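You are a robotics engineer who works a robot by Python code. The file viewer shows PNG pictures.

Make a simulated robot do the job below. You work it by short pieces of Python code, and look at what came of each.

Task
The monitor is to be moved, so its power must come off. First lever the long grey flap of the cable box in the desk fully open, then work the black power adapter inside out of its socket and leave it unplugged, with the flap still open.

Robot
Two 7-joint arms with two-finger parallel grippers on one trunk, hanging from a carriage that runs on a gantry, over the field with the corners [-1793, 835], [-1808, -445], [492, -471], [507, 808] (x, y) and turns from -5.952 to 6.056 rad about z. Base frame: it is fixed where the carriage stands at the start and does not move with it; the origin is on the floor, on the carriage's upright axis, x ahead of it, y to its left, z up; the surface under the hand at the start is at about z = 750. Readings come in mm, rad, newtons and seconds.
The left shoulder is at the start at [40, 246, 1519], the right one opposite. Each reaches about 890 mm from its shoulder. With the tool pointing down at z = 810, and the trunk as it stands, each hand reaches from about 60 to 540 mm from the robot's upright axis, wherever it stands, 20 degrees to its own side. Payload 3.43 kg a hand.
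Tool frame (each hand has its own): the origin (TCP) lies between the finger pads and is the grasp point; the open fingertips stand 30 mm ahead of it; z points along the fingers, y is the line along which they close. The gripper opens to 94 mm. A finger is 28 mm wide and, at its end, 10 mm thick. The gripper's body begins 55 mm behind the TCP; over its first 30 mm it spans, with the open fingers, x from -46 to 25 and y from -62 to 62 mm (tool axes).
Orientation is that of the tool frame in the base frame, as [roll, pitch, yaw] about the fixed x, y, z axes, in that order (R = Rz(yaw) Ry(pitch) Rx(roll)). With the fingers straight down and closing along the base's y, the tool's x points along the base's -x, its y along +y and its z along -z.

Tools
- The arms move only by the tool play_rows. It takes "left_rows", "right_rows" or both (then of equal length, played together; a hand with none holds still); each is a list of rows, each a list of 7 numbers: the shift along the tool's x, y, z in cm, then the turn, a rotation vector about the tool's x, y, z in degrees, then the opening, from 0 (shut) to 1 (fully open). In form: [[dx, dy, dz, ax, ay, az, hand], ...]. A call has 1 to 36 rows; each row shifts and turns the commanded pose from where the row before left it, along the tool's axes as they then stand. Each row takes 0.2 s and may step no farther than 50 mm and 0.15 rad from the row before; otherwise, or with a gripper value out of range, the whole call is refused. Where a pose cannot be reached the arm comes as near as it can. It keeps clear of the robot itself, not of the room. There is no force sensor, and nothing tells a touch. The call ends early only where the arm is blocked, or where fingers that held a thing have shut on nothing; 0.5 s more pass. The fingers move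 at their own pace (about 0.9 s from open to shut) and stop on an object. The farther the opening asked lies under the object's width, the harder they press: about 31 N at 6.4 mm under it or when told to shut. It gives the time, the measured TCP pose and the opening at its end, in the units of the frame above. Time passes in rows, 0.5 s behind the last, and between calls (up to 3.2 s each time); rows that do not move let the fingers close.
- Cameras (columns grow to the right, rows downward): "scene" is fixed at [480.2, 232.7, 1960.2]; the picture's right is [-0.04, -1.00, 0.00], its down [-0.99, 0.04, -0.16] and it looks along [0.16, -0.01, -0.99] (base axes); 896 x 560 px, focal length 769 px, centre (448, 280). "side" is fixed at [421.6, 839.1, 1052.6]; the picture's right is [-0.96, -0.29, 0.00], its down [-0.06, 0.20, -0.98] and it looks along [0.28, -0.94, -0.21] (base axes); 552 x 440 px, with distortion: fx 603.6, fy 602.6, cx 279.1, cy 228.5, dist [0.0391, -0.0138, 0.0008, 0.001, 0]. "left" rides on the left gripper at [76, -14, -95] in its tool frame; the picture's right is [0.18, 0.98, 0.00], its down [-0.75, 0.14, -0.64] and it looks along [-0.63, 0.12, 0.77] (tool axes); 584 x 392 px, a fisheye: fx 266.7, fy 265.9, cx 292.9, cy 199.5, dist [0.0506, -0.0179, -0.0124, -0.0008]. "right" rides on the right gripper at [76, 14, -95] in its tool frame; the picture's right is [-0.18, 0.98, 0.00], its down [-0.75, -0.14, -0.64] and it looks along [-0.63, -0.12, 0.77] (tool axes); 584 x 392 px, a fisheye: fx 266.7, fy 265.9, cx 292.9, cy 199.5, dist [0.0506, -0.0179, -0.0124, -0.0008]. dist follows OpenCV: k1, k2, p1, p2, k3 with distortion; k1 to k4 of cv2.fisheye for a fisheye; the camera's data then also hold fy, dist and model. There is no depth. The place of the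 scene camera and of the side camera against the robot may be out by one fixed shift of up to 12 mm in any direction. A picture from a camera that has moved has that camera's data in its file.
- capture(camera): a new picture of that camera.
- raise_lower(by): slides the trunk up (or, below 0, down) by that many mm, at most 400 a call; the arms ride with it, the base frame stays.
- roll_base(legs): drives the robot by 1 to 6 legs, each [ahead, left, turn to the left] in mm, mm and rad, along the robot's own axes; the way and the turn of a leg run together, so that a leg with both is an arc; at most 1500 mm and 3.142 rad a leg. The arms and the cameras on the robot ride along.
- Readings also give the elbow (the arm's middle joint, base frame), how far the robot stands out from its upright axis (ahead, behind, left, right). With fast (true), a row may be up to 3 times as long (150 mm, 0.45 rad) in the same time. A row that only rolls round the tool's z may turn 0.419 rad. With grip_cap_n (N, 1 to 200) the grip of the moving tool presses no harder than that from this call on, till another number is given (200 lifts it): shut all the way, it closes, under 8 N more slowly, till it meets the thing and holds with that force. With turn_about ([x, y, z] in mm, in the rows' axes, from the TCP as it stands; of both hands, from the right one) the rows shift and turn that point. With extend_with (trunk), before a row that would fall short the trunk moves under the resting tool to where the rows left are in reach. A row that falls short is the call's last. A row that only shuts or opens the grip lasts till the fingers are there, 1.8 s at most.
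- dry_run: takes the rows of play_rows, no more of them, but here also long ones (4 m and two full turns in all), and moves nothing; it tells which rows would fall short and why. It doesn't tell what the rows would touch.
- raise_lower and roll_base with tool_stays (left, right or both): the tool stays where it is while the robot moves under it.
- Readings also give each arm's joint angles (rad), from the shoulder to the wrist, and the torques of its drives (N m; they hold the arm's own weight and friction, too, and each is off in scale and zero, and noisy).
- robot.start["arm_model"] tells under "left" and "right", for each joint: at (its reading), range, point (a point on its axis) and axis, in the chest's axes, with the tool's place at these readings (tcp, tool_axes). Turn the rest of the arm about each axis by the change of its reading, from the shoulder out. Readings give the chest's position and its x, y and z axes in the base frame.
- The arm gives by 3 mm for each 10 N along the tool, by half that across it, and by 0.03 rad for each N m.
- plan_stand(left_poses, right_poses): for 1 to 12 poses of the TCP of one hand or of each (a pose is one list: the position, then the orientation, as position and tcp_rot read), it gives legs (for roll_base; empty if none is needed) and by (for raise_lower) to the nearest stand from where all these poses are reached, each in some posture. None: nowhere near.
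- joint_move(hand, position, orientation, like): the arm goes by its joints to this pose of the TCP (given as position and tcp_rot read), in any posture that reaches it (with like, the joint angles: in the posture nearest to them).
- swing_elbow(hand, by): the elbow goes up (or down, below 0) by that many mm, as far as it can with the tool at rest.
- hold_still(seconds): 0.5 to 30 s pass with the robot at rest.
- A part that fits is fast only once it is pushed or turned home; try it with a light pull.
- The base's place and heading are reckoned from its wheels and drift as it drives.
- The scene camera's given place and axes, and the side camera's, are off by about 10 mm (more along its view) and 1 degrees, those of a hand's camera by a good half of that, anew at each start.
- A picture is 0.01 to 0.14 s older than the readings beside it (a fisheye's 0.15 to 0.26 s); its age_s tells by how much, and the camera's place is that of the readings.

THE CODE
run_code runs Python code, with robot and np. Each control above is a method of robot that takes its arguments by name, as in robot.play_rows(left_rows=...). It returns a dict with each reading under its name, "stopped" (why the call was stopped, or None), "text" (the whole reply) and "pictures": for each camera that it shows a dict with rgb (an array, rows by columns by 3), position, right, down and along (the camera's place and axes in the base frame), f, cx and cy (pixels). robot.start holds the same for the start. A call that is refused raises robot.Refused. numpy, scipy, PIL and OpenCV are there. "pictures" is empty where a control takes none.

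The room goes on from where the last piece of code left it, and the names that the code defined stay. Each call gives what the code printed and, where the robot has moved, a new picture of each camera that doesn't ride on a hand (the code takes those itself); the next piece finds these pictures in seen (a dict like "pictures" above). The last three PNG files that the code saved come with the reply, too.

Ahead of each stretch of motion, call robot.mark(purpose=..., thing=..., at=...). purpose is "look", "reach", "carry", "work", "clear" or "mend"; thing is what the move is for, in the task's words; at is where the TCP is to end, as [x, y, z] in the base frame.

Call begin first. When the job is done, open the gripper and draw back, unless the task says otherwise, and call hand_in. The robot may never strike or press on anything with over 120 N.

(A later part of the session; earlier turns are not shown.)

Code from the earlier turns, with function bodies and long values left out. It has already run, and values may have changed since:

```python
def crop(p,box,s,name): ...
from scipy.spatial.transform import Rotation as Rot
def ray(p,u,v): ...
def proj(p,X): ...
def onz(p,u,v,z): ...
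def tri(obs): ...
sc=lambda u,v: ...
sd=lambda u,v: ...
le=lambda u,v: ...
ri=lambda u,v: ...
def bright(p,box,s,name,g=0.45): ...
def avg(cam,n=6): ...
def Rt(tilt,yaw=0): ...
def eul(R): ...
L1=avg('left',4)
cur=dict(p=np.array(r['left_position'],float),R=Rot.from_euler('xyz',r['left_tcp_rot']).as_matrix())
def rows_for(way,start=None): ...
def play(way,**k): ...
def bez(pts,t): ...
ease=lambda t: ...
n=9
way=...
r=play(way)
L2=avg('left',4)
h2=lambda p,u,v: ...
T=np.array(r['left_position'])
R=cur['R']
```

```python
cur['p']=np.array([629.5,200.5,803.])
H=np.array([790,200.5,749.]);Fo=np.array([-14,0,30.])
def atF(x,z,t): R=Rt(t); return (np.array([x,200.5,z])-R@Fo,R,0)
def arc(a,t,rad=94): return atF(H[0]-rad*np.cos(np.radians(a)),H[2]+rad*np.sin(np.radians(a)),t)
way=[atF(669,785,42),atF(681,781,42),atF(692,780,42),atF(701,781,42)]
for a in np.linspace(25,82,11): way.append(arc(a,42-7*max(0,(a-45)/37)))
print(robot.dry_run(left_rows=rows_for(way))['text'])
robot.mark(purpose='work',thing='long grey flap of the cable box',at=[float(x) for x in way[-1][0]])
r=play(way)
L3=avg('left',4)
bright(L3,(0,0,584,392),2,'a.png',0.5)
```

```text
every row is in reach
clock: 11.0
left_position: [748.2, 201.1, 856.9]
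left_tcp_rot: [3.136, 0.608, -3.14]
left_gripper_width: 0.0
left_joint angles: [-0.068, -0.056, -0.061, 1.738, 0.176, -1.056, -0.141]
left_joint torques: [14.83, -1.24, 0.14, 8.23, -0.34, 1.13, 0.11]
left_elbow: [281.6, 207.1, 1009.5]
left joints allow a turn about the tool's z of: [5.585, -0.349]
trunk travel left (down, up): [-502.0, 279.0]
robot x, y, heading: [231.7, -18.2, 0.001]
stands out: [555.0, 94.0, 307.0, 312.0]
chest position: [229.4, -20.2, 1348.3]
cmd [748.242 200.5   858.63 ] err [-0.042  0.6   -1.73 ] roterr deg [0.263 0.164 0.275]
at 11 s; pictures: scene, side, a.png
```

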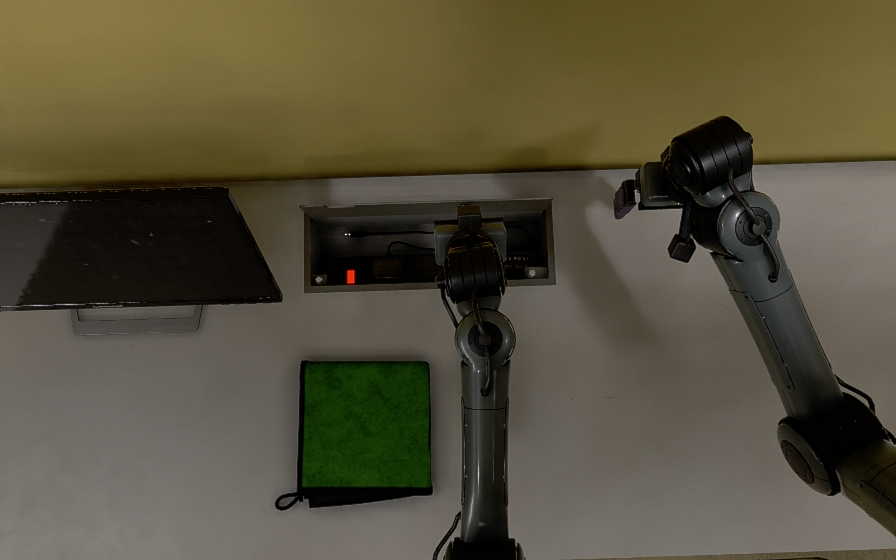

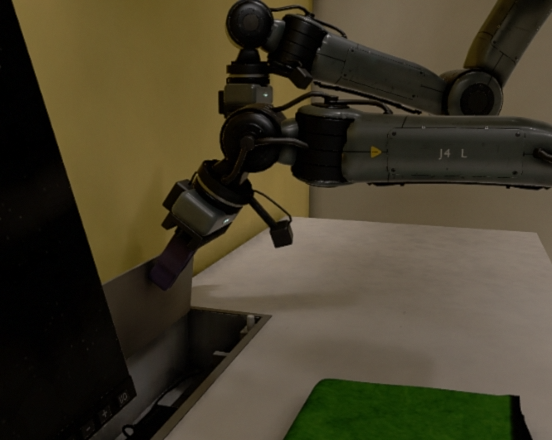

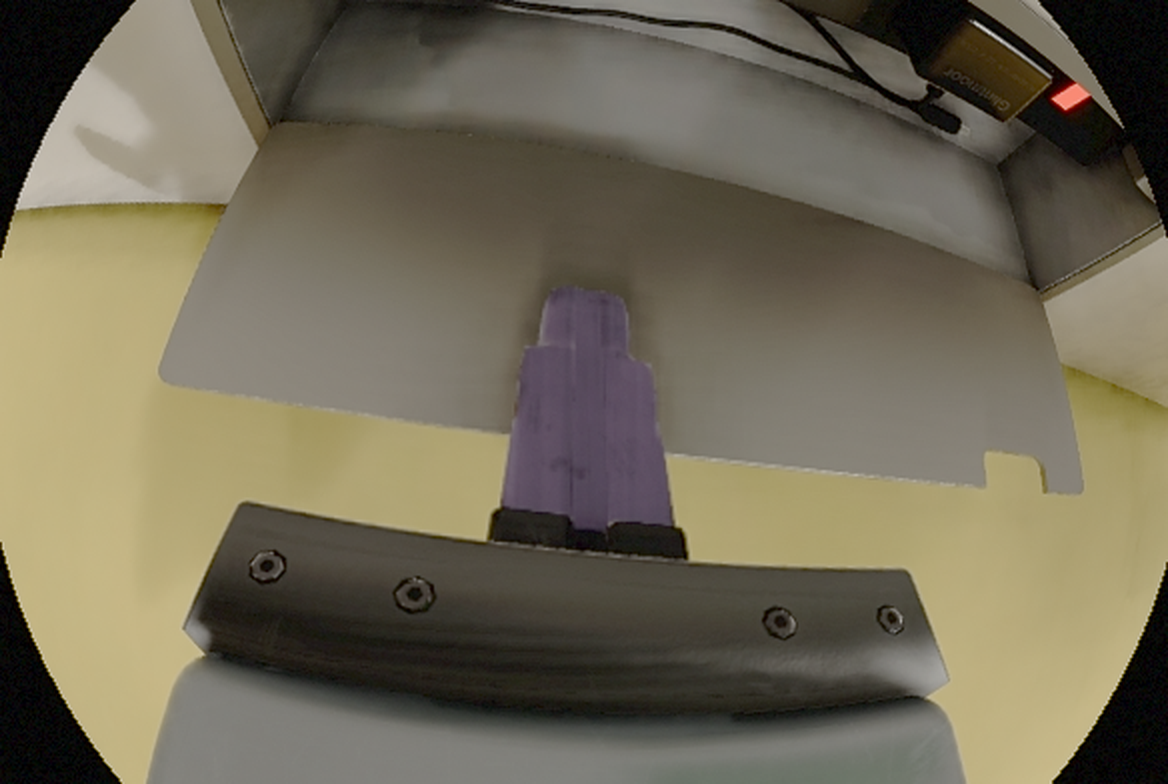

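```python
robot.mark(purpose='work',thing='long grey flap of the cable box',at=[float(x) for x in arc(102,35)[0]])
for angs in ([87,92],[97],[102]):
    r=play([arc(a,35) for a in angs])
    e=np.array(r['left_position'])-cur['p']
    if r['stopped'] or e[0]<-1.8 or r['left_joint torques'][5]>2.0: break
print('at',angs)
L4=avg('left',4)
bright(L4,(0,0,584,392),2,'a.png',0.5)
```

```text
clock: 11.9
left_position: [764.2, 199.7, 858.4]
left_tcp_rot: [3.134, 0.614, 3.141]
left_gripper_width: 0.0
left_joint angles: [-0.023, -0.058, -0.056, 1.691, 0.171, -1.052, -0.138]
left_joint torques: [14.49, -1.59, 0.39, 7.88, -0.33, 0.7, 0.07]
left_elbow: [292.9, 204.3, 1011.3]
left joints allow a turn about the tool's z of: [5.585, -0.349]
trunk travel left (down, up): [-502.0, 279.0]
robot x, y, heading: [231.7, -18.2, 0.001]
stands out: [563.0, 94.0, 307.0, 312.0]
chest position: [229.4, -20.1, 1348.3]
cmd [764.605 200.5   859.487] err [-0.405 -0.8   -1.087] roterr deg [ 0.356 -0.18   0.216]
clock: 12.6
left_position: [771.5, 200.6, 858.1]
left_tcp_rot: [3.138, 0.61, 3.139]
left_gripper_width: 0.0
left_joint angles: [0.0, -0.059, -0.049, 1.667, 0.162, -1.052, -0.136]
left_joint torques: [15.73, -1.07, 0.27, 7.91, 0.04, 0.88, 0.11]
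left_elbow: [301.6, 204.1, 1009.6]
left joints allow a turn about the tool's z of: [5.585, -0.349]
trunk travel left (down, up): [-502.0, 279.0]
robot x, y, heading: [231.7, -18.2, 0.001]
stands out: [570.0, 94.0, 307.0, 312.0]
chest position: [229.3, -20.3, 1348.3]
cmd [772.78  200.5   858.844] err [-1.28   0.1   -0.744] roterr deg [ 0.169  0.049 -0.031]
clock: 13.1
left_position: [772.4, 200.6, 858.7]
left_tcp_rot: [3.137, 0.608, 3.14]
left_gripper_width: 0.0
left_joint angles: [0.012, -0.059, -0.047, 1.656, 0.161, -1.056, -0.136]
left_joint torques: [20.42, -0.4, 0.48, 7.24, -0.09, 2.55, 0.12]
left_elbow: [305.8, 208.2, 1012.1]
left joints allow a turn about the tool's z of: [5.585, -0.349]
trunk travel left (down, up): [-502.0, 279.0]
robot x, y, heading: [231.4, -18.2, 0.001]
stands out: [571.0, 94.0, 307.0, 312.0]
chest position: [227.3, -19.4, 1348.9]
cmd [780.868 200.5   857.49 ] err [-8.468  0.1    1.21 ] roterr deg [0.216 0.164 0.059]
at [102]
at 13 s; pictures: scene, side, a.png
```

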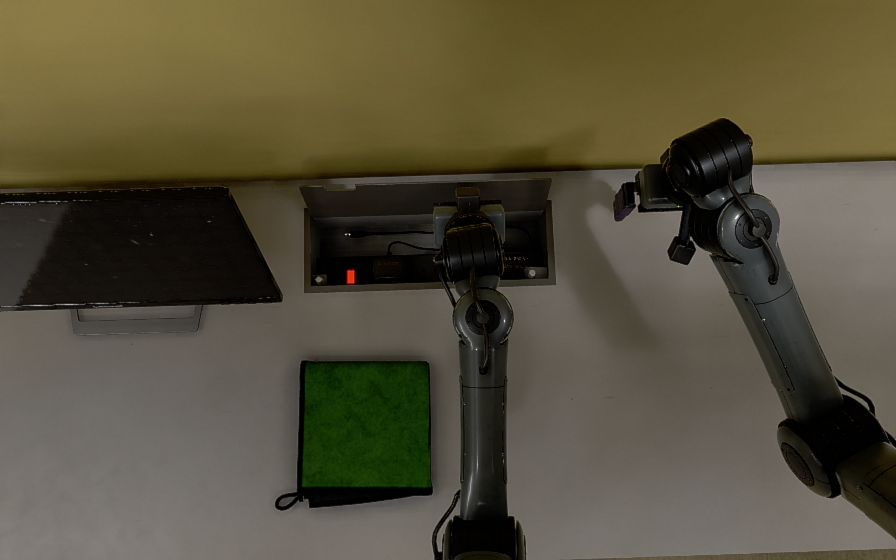

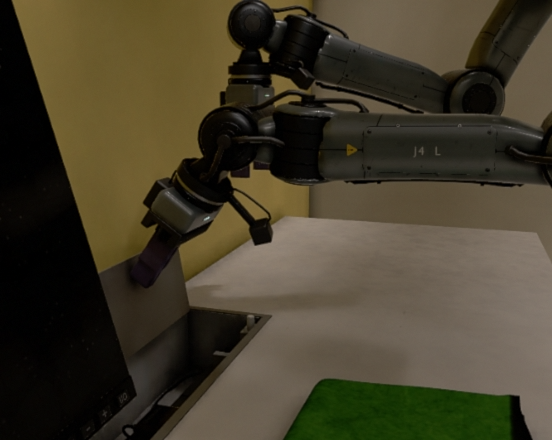

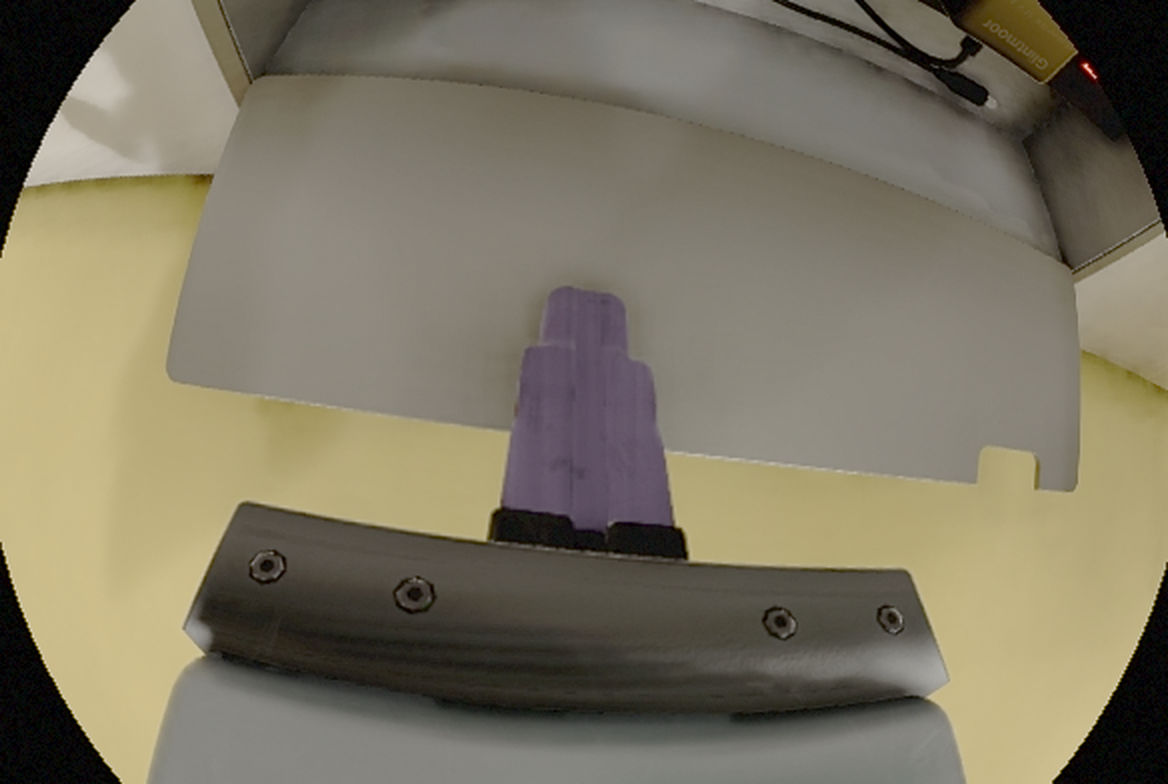

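```python
S2=avg('scene',6)
bright(S2,(295,195,455,300),7,'a.png',0.45)
bright(L3,(424,0,584,110),7,'b.png',0.45)
bright(L1,(190,60,370,150),6,'c.png',0.4)
```

```text
at 13 s; pictures: a.png, b.png, c.png
```

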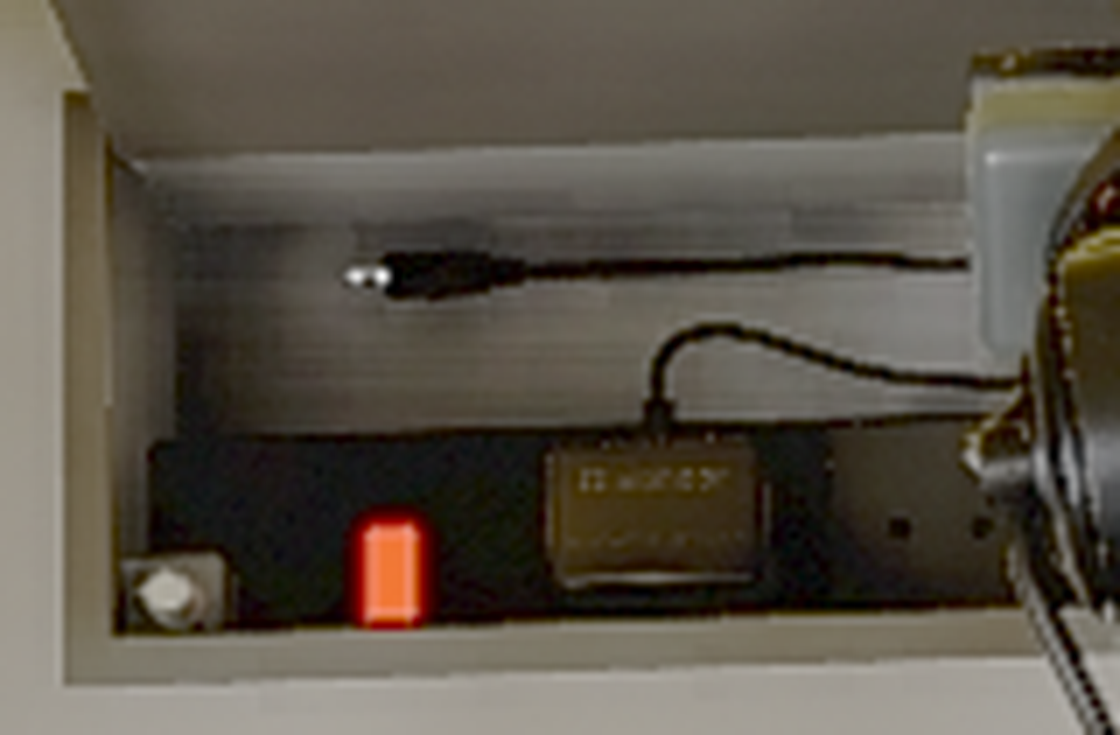

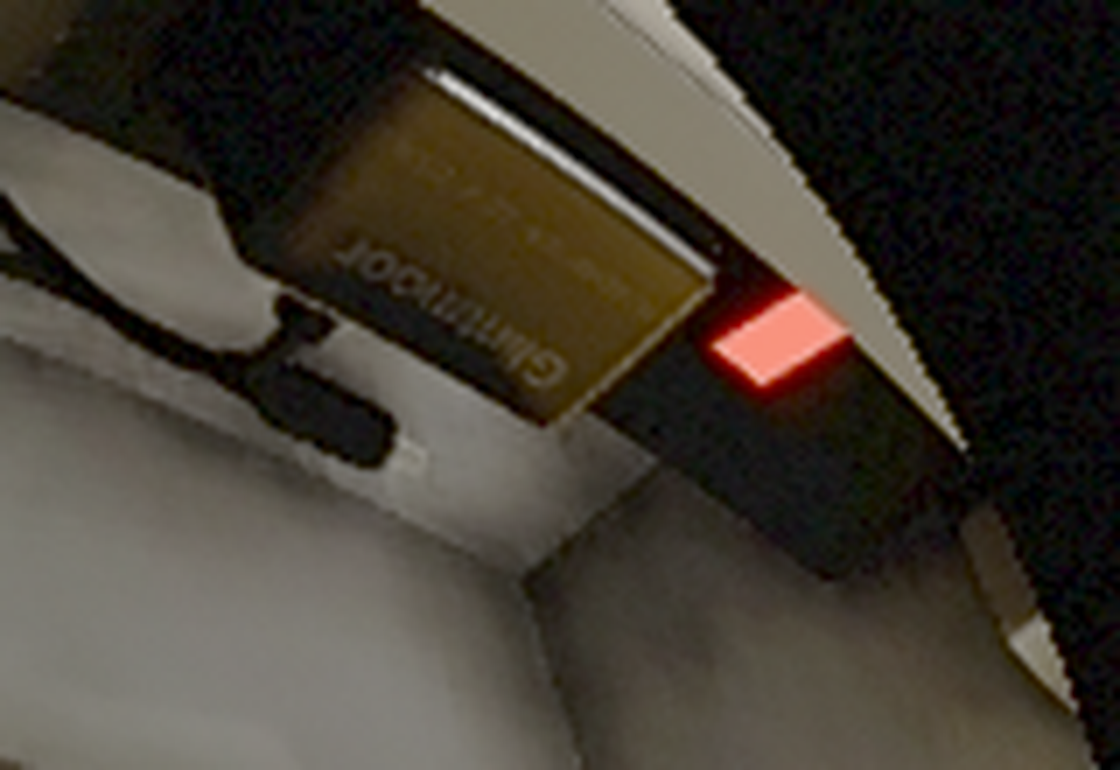

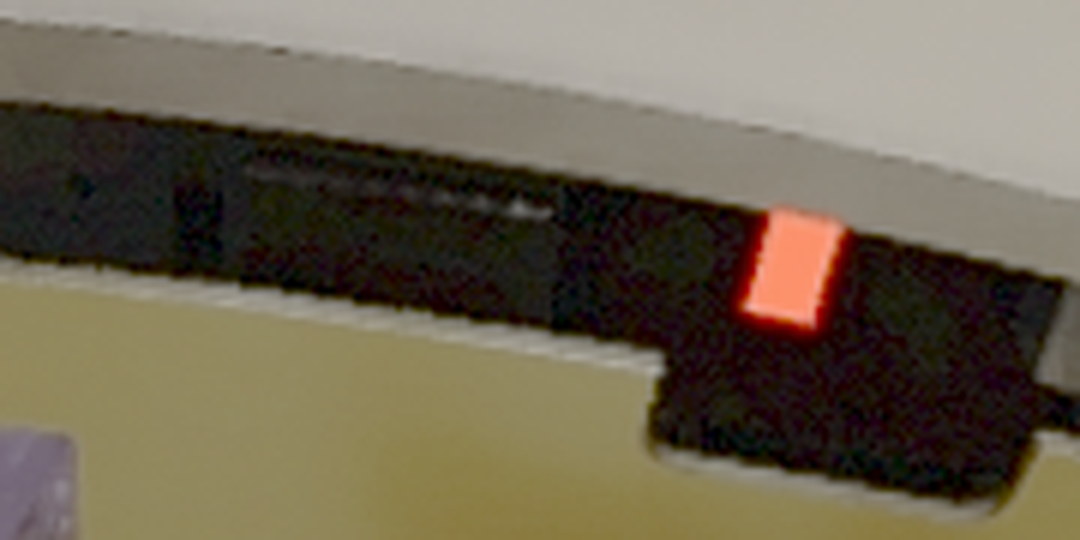

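```python
s2=lambda u,v:(S2,295+u/7-.5,195+v/7-.5)
l3=lambda u,v:(L3,424+u/7-.5,v/7-.5)
l1=lambda u,v:(L1,190+u/6-.5,60+v/6-.5)
for k,o in dict(aFL=[s2(548,588),l3(719,276),l1(556,210)],aFR=[s2(768,580),l3(425,64),l1(240,168)],
 aBL=[s2(545,443),l3(545,428)],aBR=[s2(765,435),l3(268,268),sd(385,578)],
 swBR=[s2(420,522),l3(712,347),l1(745,312)],swBL=[s2(362,524),l3(762,388),l1(817,328)],
 stripBL=[s2(150,442),l3(828,582)],gland=[s2(658,400),l3(298,330)],jack=[s2(392,275),l3(388,446)],floorBL=[s2(175,225),l3(525,578)]).items(): print(k,tri(o))
print(onz(*l1(400,150),753),onz(*s2(660,618),753),onz(*l3(600,140),753))
```

```text
aFL (array([688.3, 346.8, 734.4]), [3.0, 2.0, 1.4])
aFR (array([687.9, 298.8, 735.8]), [4.5, 1.5, 3.4])
aBL (array([720.5, 345.7, 734.2]), [1.2, 1.2])
aBR (array([721.1, 299.7, 731.9]), [4.6, 3.5, 2.6])
swBR (array([707.9, 379.8, 710.2]), [2.2, 1.1, 2.0])
swBL (array([708.4, 393. , 709.1]), [2.0, 1.2, 1.6])
stripBL (array([731.1, 442.5, 702.5]), [1.7, 1.7])
gland (array([732. , 319.9, 722.9]), [1.3, 1.3])
jack (array([775.1, 388.2, 672. ]), [0.3, 0.3])
floorBL (array([792.3, 442.6, 662.4]), [0.6, 0.6])
[678.549 325.981 753.   ] [674.302 319.287 753.   ] [679.382 306.102 753.   ]
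at 13 s; pictures: none, as the robot has not moved
```

```python
n=8
p0=cur['p'].copy()
way=[(bez([p0,[730,215,860],[704,322.5,845],[704,322.5,795]],ease(i/n)),Rt(35*(1-ease(i/n))),min(0.72,max(0,(i-1)*0.18))) for i in range(1,n+1)]
print(robot.dry_run(left_rows=rows_for(way))['text'])
robot.mark(purpose='reach',thing='black power adapter',at=[704,322.5,795])
r=play(way)
L5=avg('left',6)
bright(L5,(0,0,584,392),2,'a.png',0.5)
S3=avg('scene',6)
bright(S3,(400,170,570,300),6,'b.png',0.45)
bright(L5,(200,70,400,200),6,'c.png',0.45)
```

```text
every row is in reach
clock: 15.2
left_position: [703.7, 321.9, 795.4]
left_tcp_rot: [3.14, -0.002, 3.14]
left_gripper_width: 67.8
left_joint angles: [0.154, 0.037, 0.202, 1.405, 0.03, -1.564, -0.237]
left_joint torques: [17.5, 4.61, 0.31, 7.19, 0.19, 0.06, 0.15]
left_elbow: [352.1, 247.0, 1021.0]
left joints allow a turn about the tool's z of: [4.712, -4.538]
trunk travel left (down, up): [-502.0, 279.0]
robot x, y, heading: [231.7, -18.2, 0.001]
stands out: [555.0, 94.0, 391.0, 312.0]
chest position: [229.7, -20.2, 1349.8]
cmd [704.  322.5 795. ] err [-0.3 -0.6  0.4] roterr deg [ 0.091  0.115 -0.091]
at 15 s; pictures: scene, side, a.png, b.png, c.png
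```

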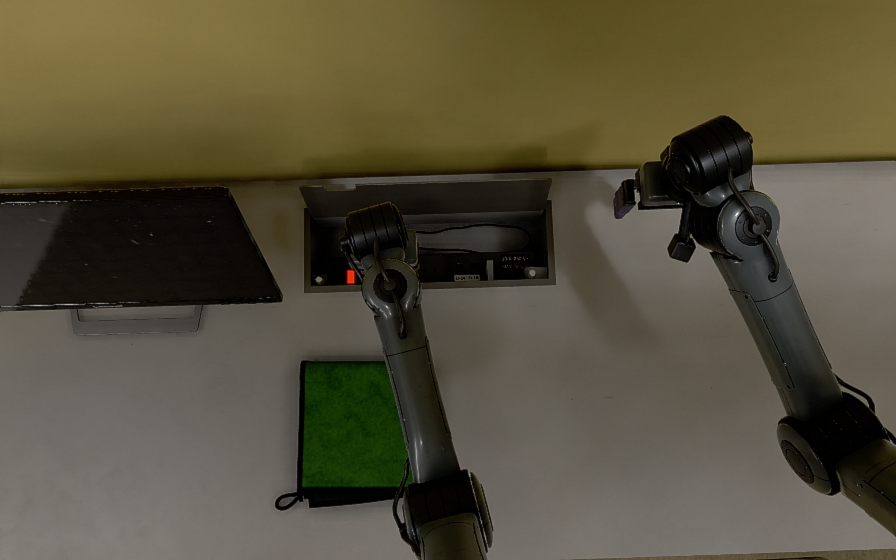

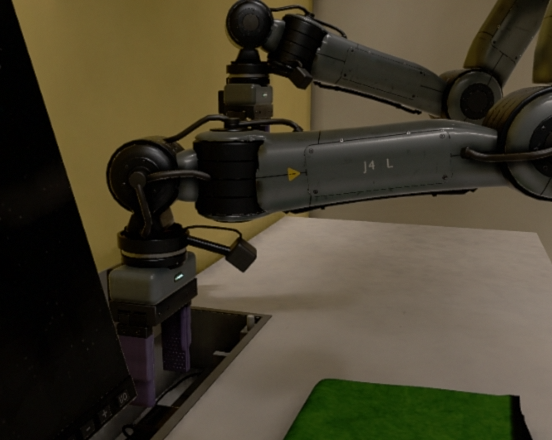

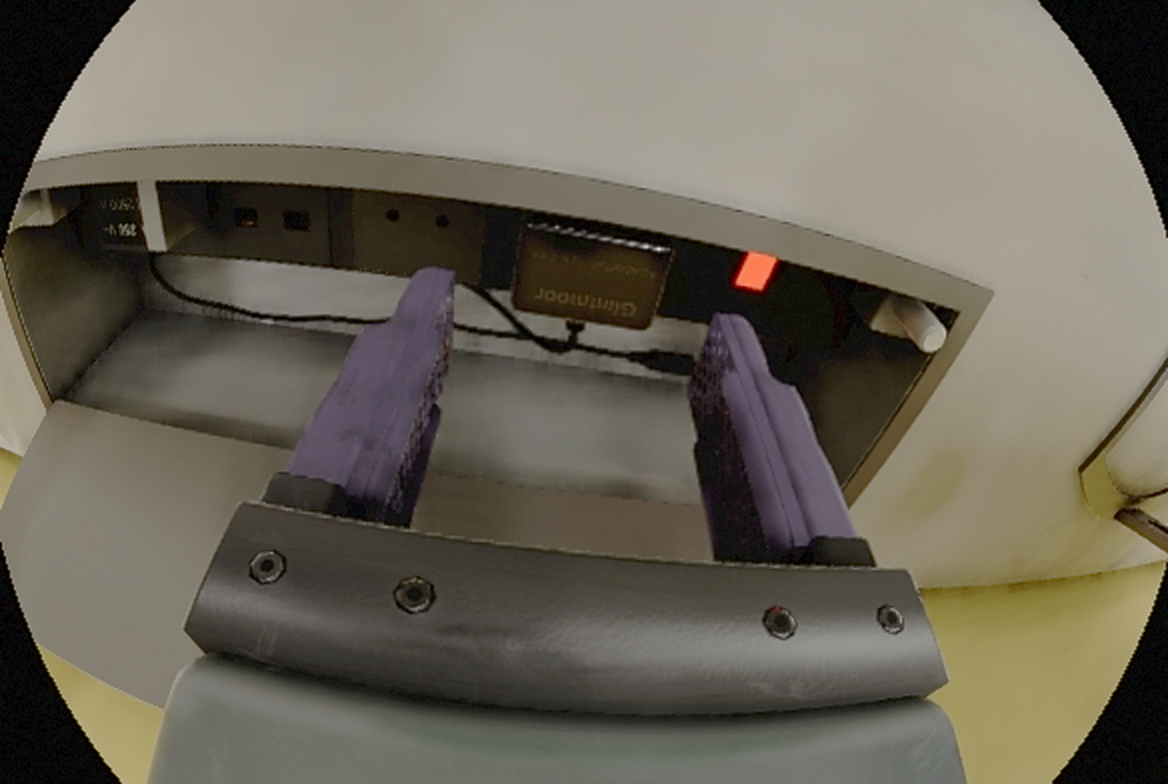

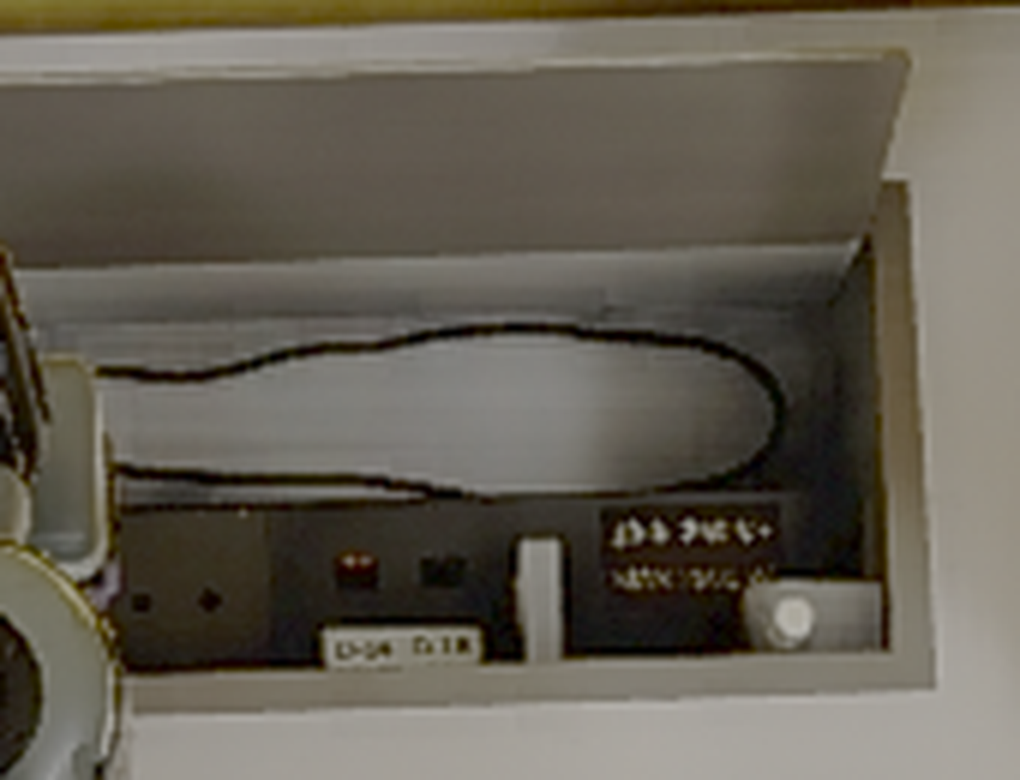

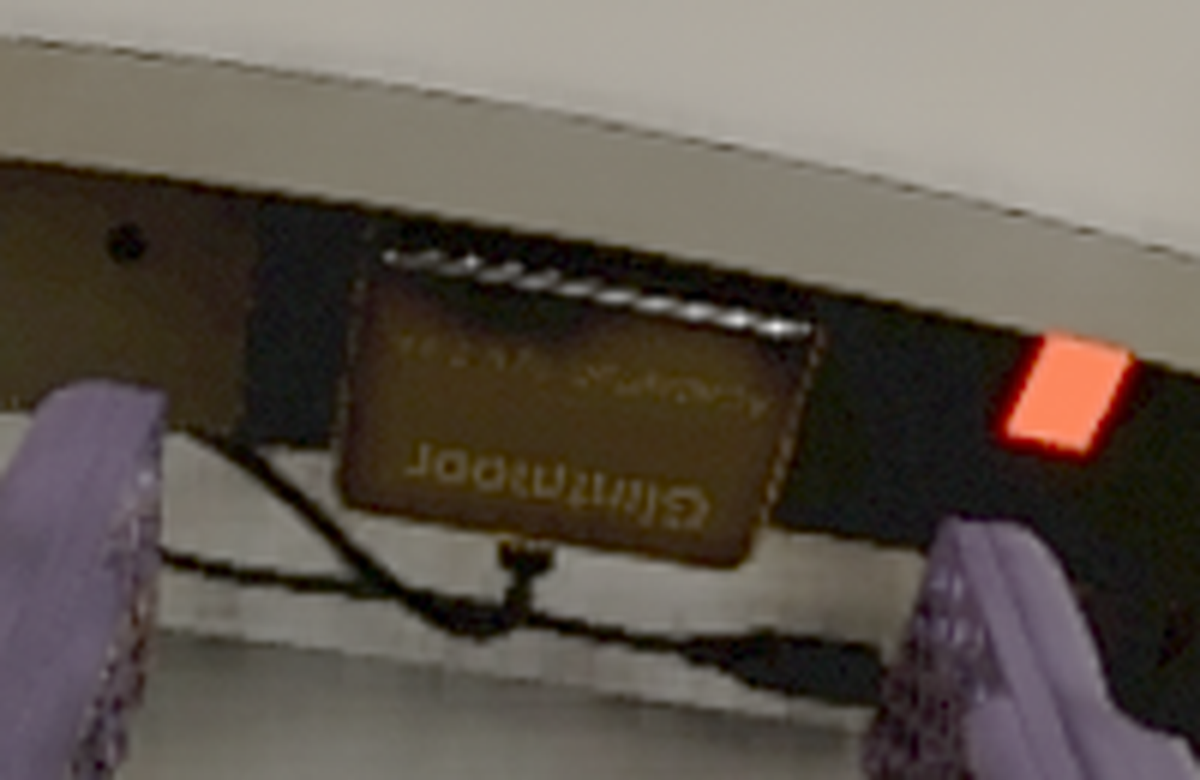

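```python
l5=lambda u,v:(L5,200+u/6-.5,70+v/6-.5)
for k,o in dict(aFL=[l5(826,326),l3(719,276)],aFR=[l5(364,250),l3(425,64)],
 aBL=[l5(750,574),l3(545,430)],aBR=[l5(333,505),l3(268,268)],
 swBR=[l5(1003,438),l3(712,347)],swBL=[l5(1088,455),l3(762,388)],gland=[l5(524,572),l3(298,330)],
 hole=[l5(127,243),s2(898,528),l1(80,187)]).items(): print(k,tri(o))
for u,v in [(826,326),(364,250),(750,574),(333,505)]: print(onz(*l5(u,v),734))
print('tips',onz(*l5(166,390),765.4),onz(*l5(950,518),765.4))
print('strip edge',onz(*l5(850,540),705),onz(*l3(700,490),705),onz(*l5(280,448),705),onz(*l3(100,135),705))
```

```text
aFL (array([691.3, 348.4, 732.7]), [0.4, 0.4])
aFR (array([689.8, 299.1, 736.8]), [0.7, 0.7])
aBL (array([723.9, 348.3, 732. ]), [0.6, 0.6])
aBR (array([719.4, 299.4, 738.5]), [0.6, 0.6])
swBR (array([710.6, 381.8, 708.2]), [0.9, 0.9])
swBL (array([711. , 394.5, 707.5]), [0.7, 0.7])
gland (array([736.9, 323.5, 718.2]), [0.7, 0.7])
hole (array([704.2, 267.9, 705.7]), [1.8, 3.6, 1.9])
[691.181 348.077 734.   ]
[691.638 299.013 734.   ]
[723.285 347.883 734.   ]
[722.705 299.232 734.   ]
tips [694.727 284.969 765.4  ] [694.891 356.405 765.4  ]
strip edge [732.626 367.581 705.   ] [732.185 404.409 705.   ] [732.445 289.944 705.   ] [730.574 294.61  705.   ]
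at 15 s; pictures: none, as the robot has not moved
```

```python
way=[([705,324.3,z],Rt(0),0.72) for z in (783,767,753,744,740.5)]+[([705,324.3,740.5],Rt(0),0)]
robot.mark(purpose='reach',thing='black power adapter',at=[705,324.3,740.5])
r=play(way)
L6=avg('left',6)
bright(L6,(0,0,584,392),2,'a.png',0.5)
bright(L6,(200,90,400,220),6,'c.png',0.45)
```

```text
clock: 17.6
left_position: [703.3, 325.1, 740.1]
left_tcp_rot: [3.138, 0.0, 3.139]
left_gripper_width: 49.2
left_joint angles: [0.185, 0.042, 0.211, 1.211, 0.023, -1.4, -0.241]
left_joint torques: [17.93, 1.91, 0.32, 7.24, -0.26, -0.14, 0.08]
left_elbow: [362.5, 247.3, 1021.2]
left joints allow a turn about the tool's z of: [5.411, -5.76]
trunk travel left (down, up): [-502.0, 279.0]
robot x, y, heading: [231.7, -18.2, 0.001]
stands out: [555.0, 94.0, 393.0, 312.0]
chest position: [229.6, -19.9, 1349.8]
cmd [705.  324.3 740.5] err [-1.7  0.8 -0.4] roterr deg [ 0.206 -0.    -0.149]
at 18 s; pictures: scene, side, a.png, c.png
```

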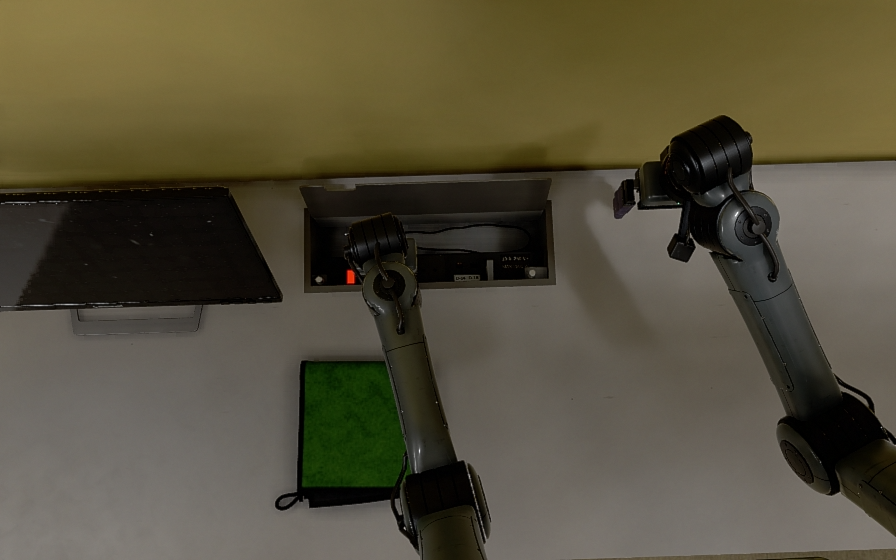

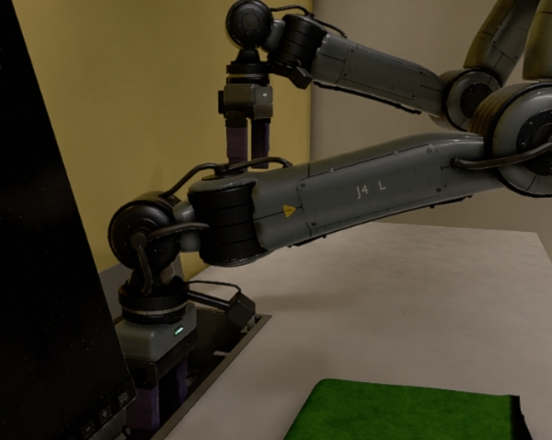

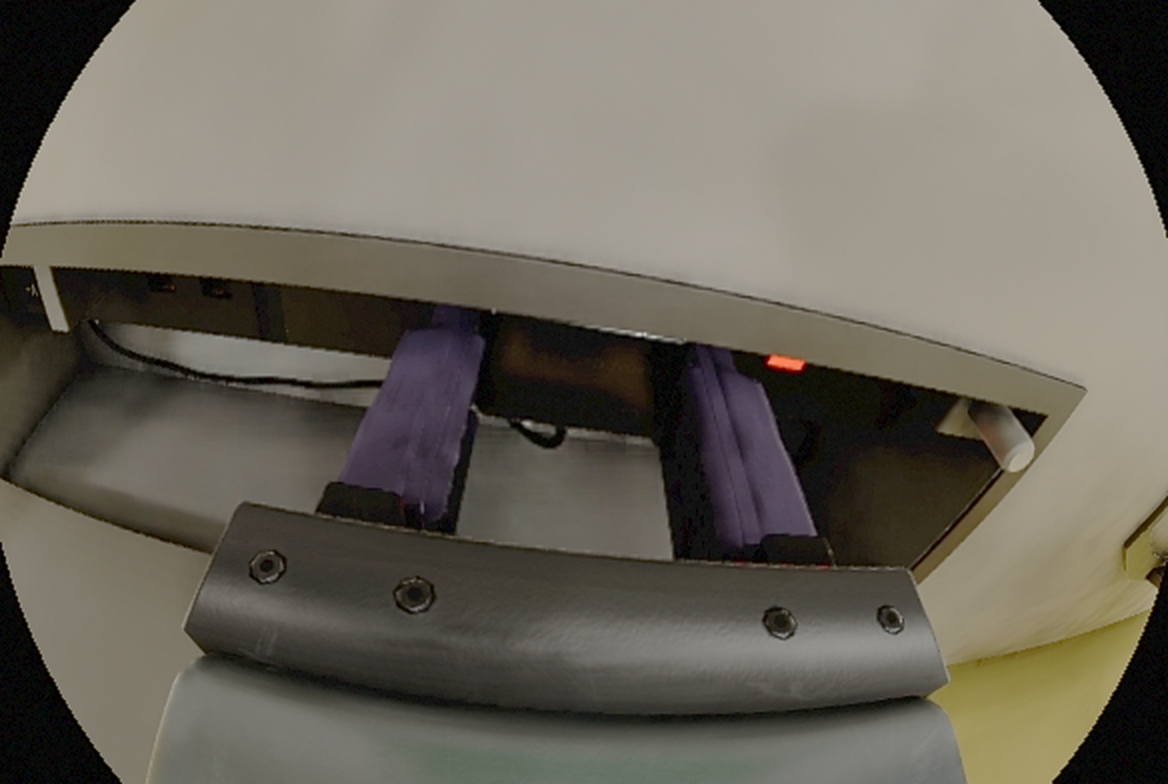

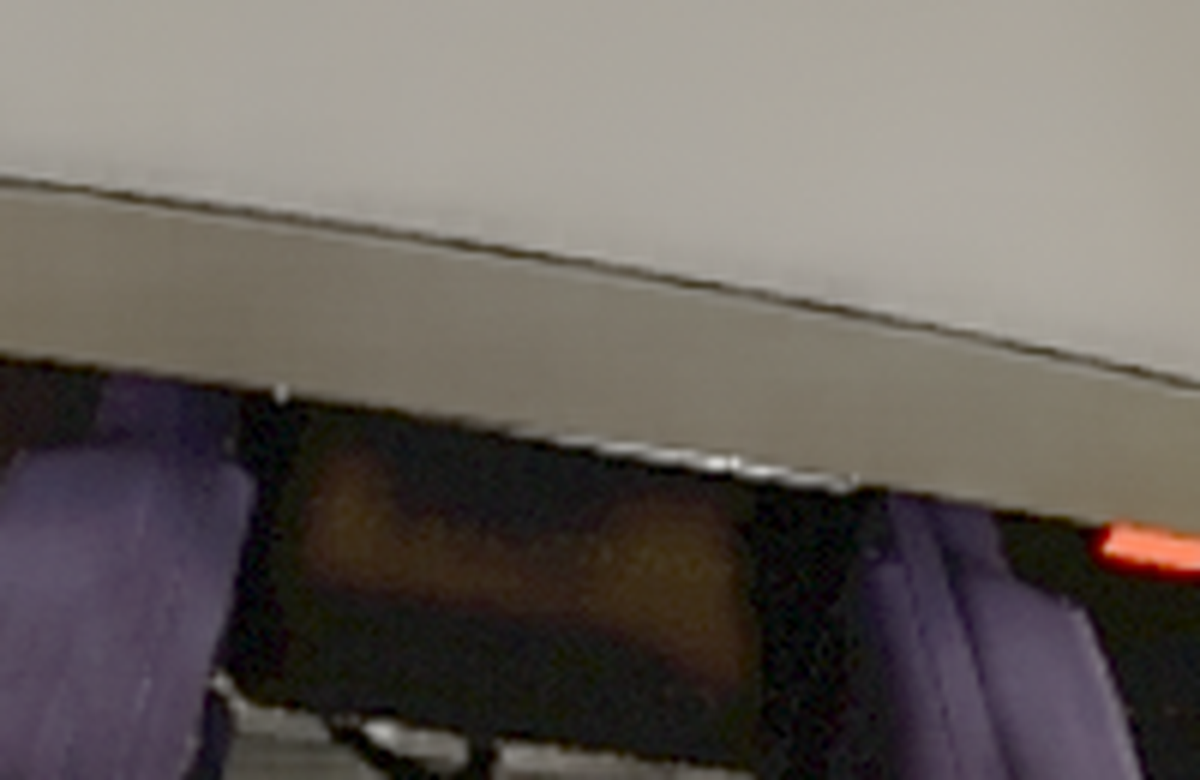

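```python
piv=np.array([705,324.6,705.5])
def rock(dz,a):
    R=Rot.from_euler('x',a,degrees=True).as_matrix()@Rt(0)
    return (piv+[0,0,dz]-R@[0,0,35],R,0)
way=[rock(dz,a) for dz,a in [(3,1.5),(5,2.5),(6,0),(7,-2.5),(8,0),(9,2.5),(10,0),(11,-2.5),(12,0)]]
robot.mark(purpose='work',thing='black power adapter',at=[705,324.6,752.5])
r=play(way)
L7=avg('left',6)
bright(L7,(0,0,584,392),2,'a.png',0.5)
bright(L7,(200,90,400,220),6,'c.png',0.45)
```

```text
clock: 19.7
left_position: [703.7, 325.2, 750.5]
left_tcp_rot: [3.137, 0.002, 3.139]
left_gripper_width: 49.2
left_joint angles: [0.175, 0.038, 0.216, 1.253, 0.019, -1.429, -0.241]
left_joint torques: [19.67, 3.03, 0.32, 8.28, -0.06, -0.79, 0.08]
left_elbow: [357.5, 244.0, 1019.9]
left joints allow a turn about the tool's z of: [5.411, -5.76]
trunk travel left (down, up): [-502.0, 279.0]
robot x, y, heading: [231.7, -18.3, 0.001]
stands out: [555.0, 94.0, 393.0, 312.0]
chest position: [229.6, -20.3, 1349.9]
cmd [705.  324.6 752.5] err [-1.3  0.6 -2. ] roterr deg [ 0.263 -0.115 -0.148]
at 20 s; pictures: scene, side, a.png, c.png
```

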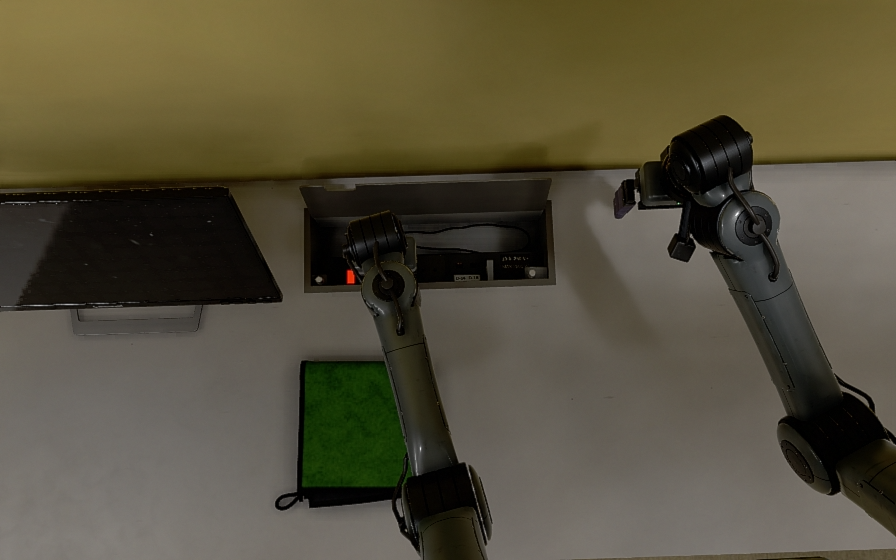

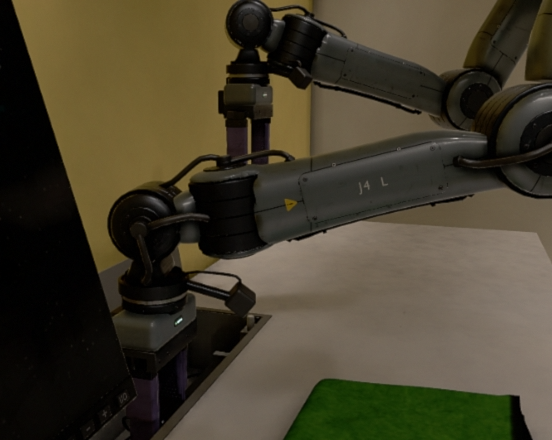

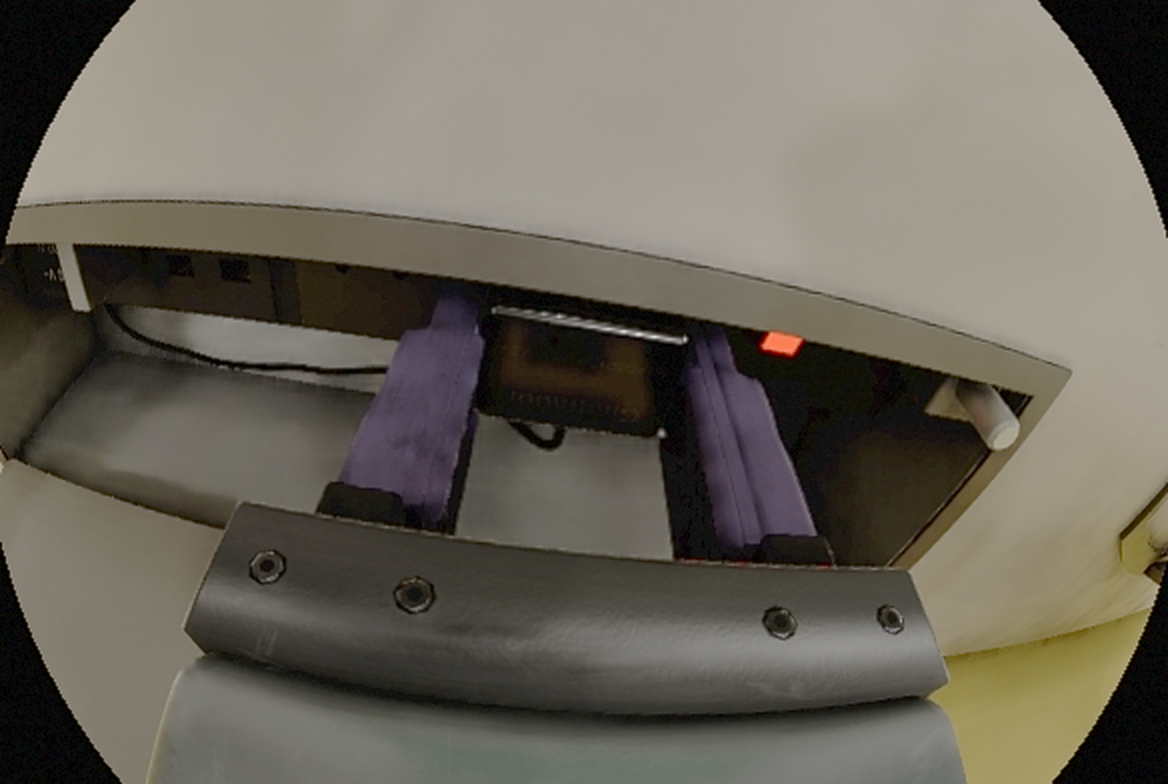

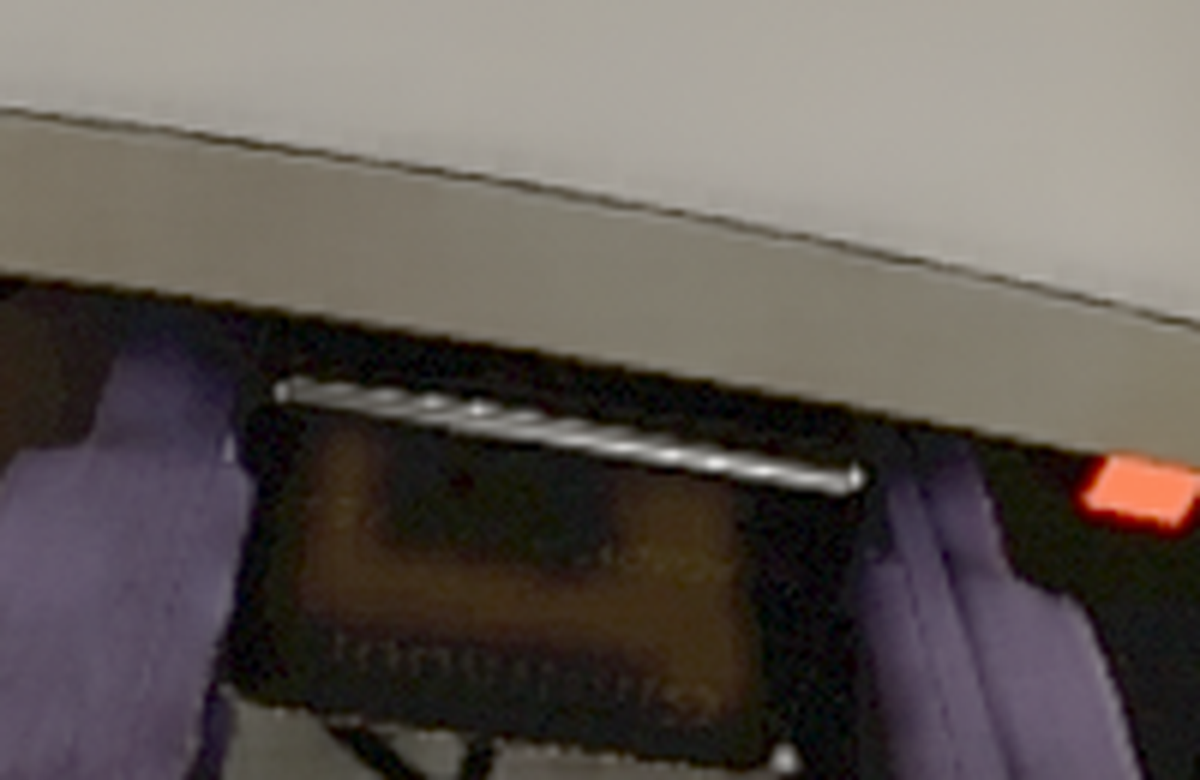

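```python
way=[rock(dz,a) for dz,a in [(14.5,1.5),(17,0),(19.5,-1.2),(23,0),(28,0),(35,0),(46,0),(61,0),(77,0),(90,0),(96,0)]]
robot.mark(purpose='work',thing='black power adapter',at=[705,324.6,836.5])
r=play(way)
L8=avg('left',6); D8=avg('side',8)
bright(L8,(0,0,584,392),2,'a.png',0.5)
bright(D8,(90,290,270,440),6,'b.png',0.45)
R8=avg('right',6)
bright(R8,(0,0,584,392),2,'c.png',0.6)
```

```text
clock: 22.2
left_position: [704.2, 324.1, 835.4]
left_tcp_rot: [3.14, 0.006, -3.141]
left_gripper_width: 49.2
left_joint angles: [0.147, 0.035, 0.213, 1.527, 0.021, -1.676, -0.234]
left_joint torques: [18.21, 4.99, 0.76, 7.34, 0.06, -0.08, 0.07]
left_elbow: [350.9, 247.0, 1019.8]
left joints allow a turn about the tool's z of: [3.84, -4.363]
trunk travel left (down, up): [-502.0, 279.0]
robot x, y, heading: [231.7, -18.2, 0.001]
stands out: [555.0, 94.0, 392.0, 312.0]
chest position: [229.6, -20.2, 1349.8]
cmd [705.  324.6 836.5] err [-0.8 -0.5 -1.1] roterr deg [ 0.091 -0.344  0.034]
at 22 s; pictures: scene, side, a.png, b.png, c.png
```

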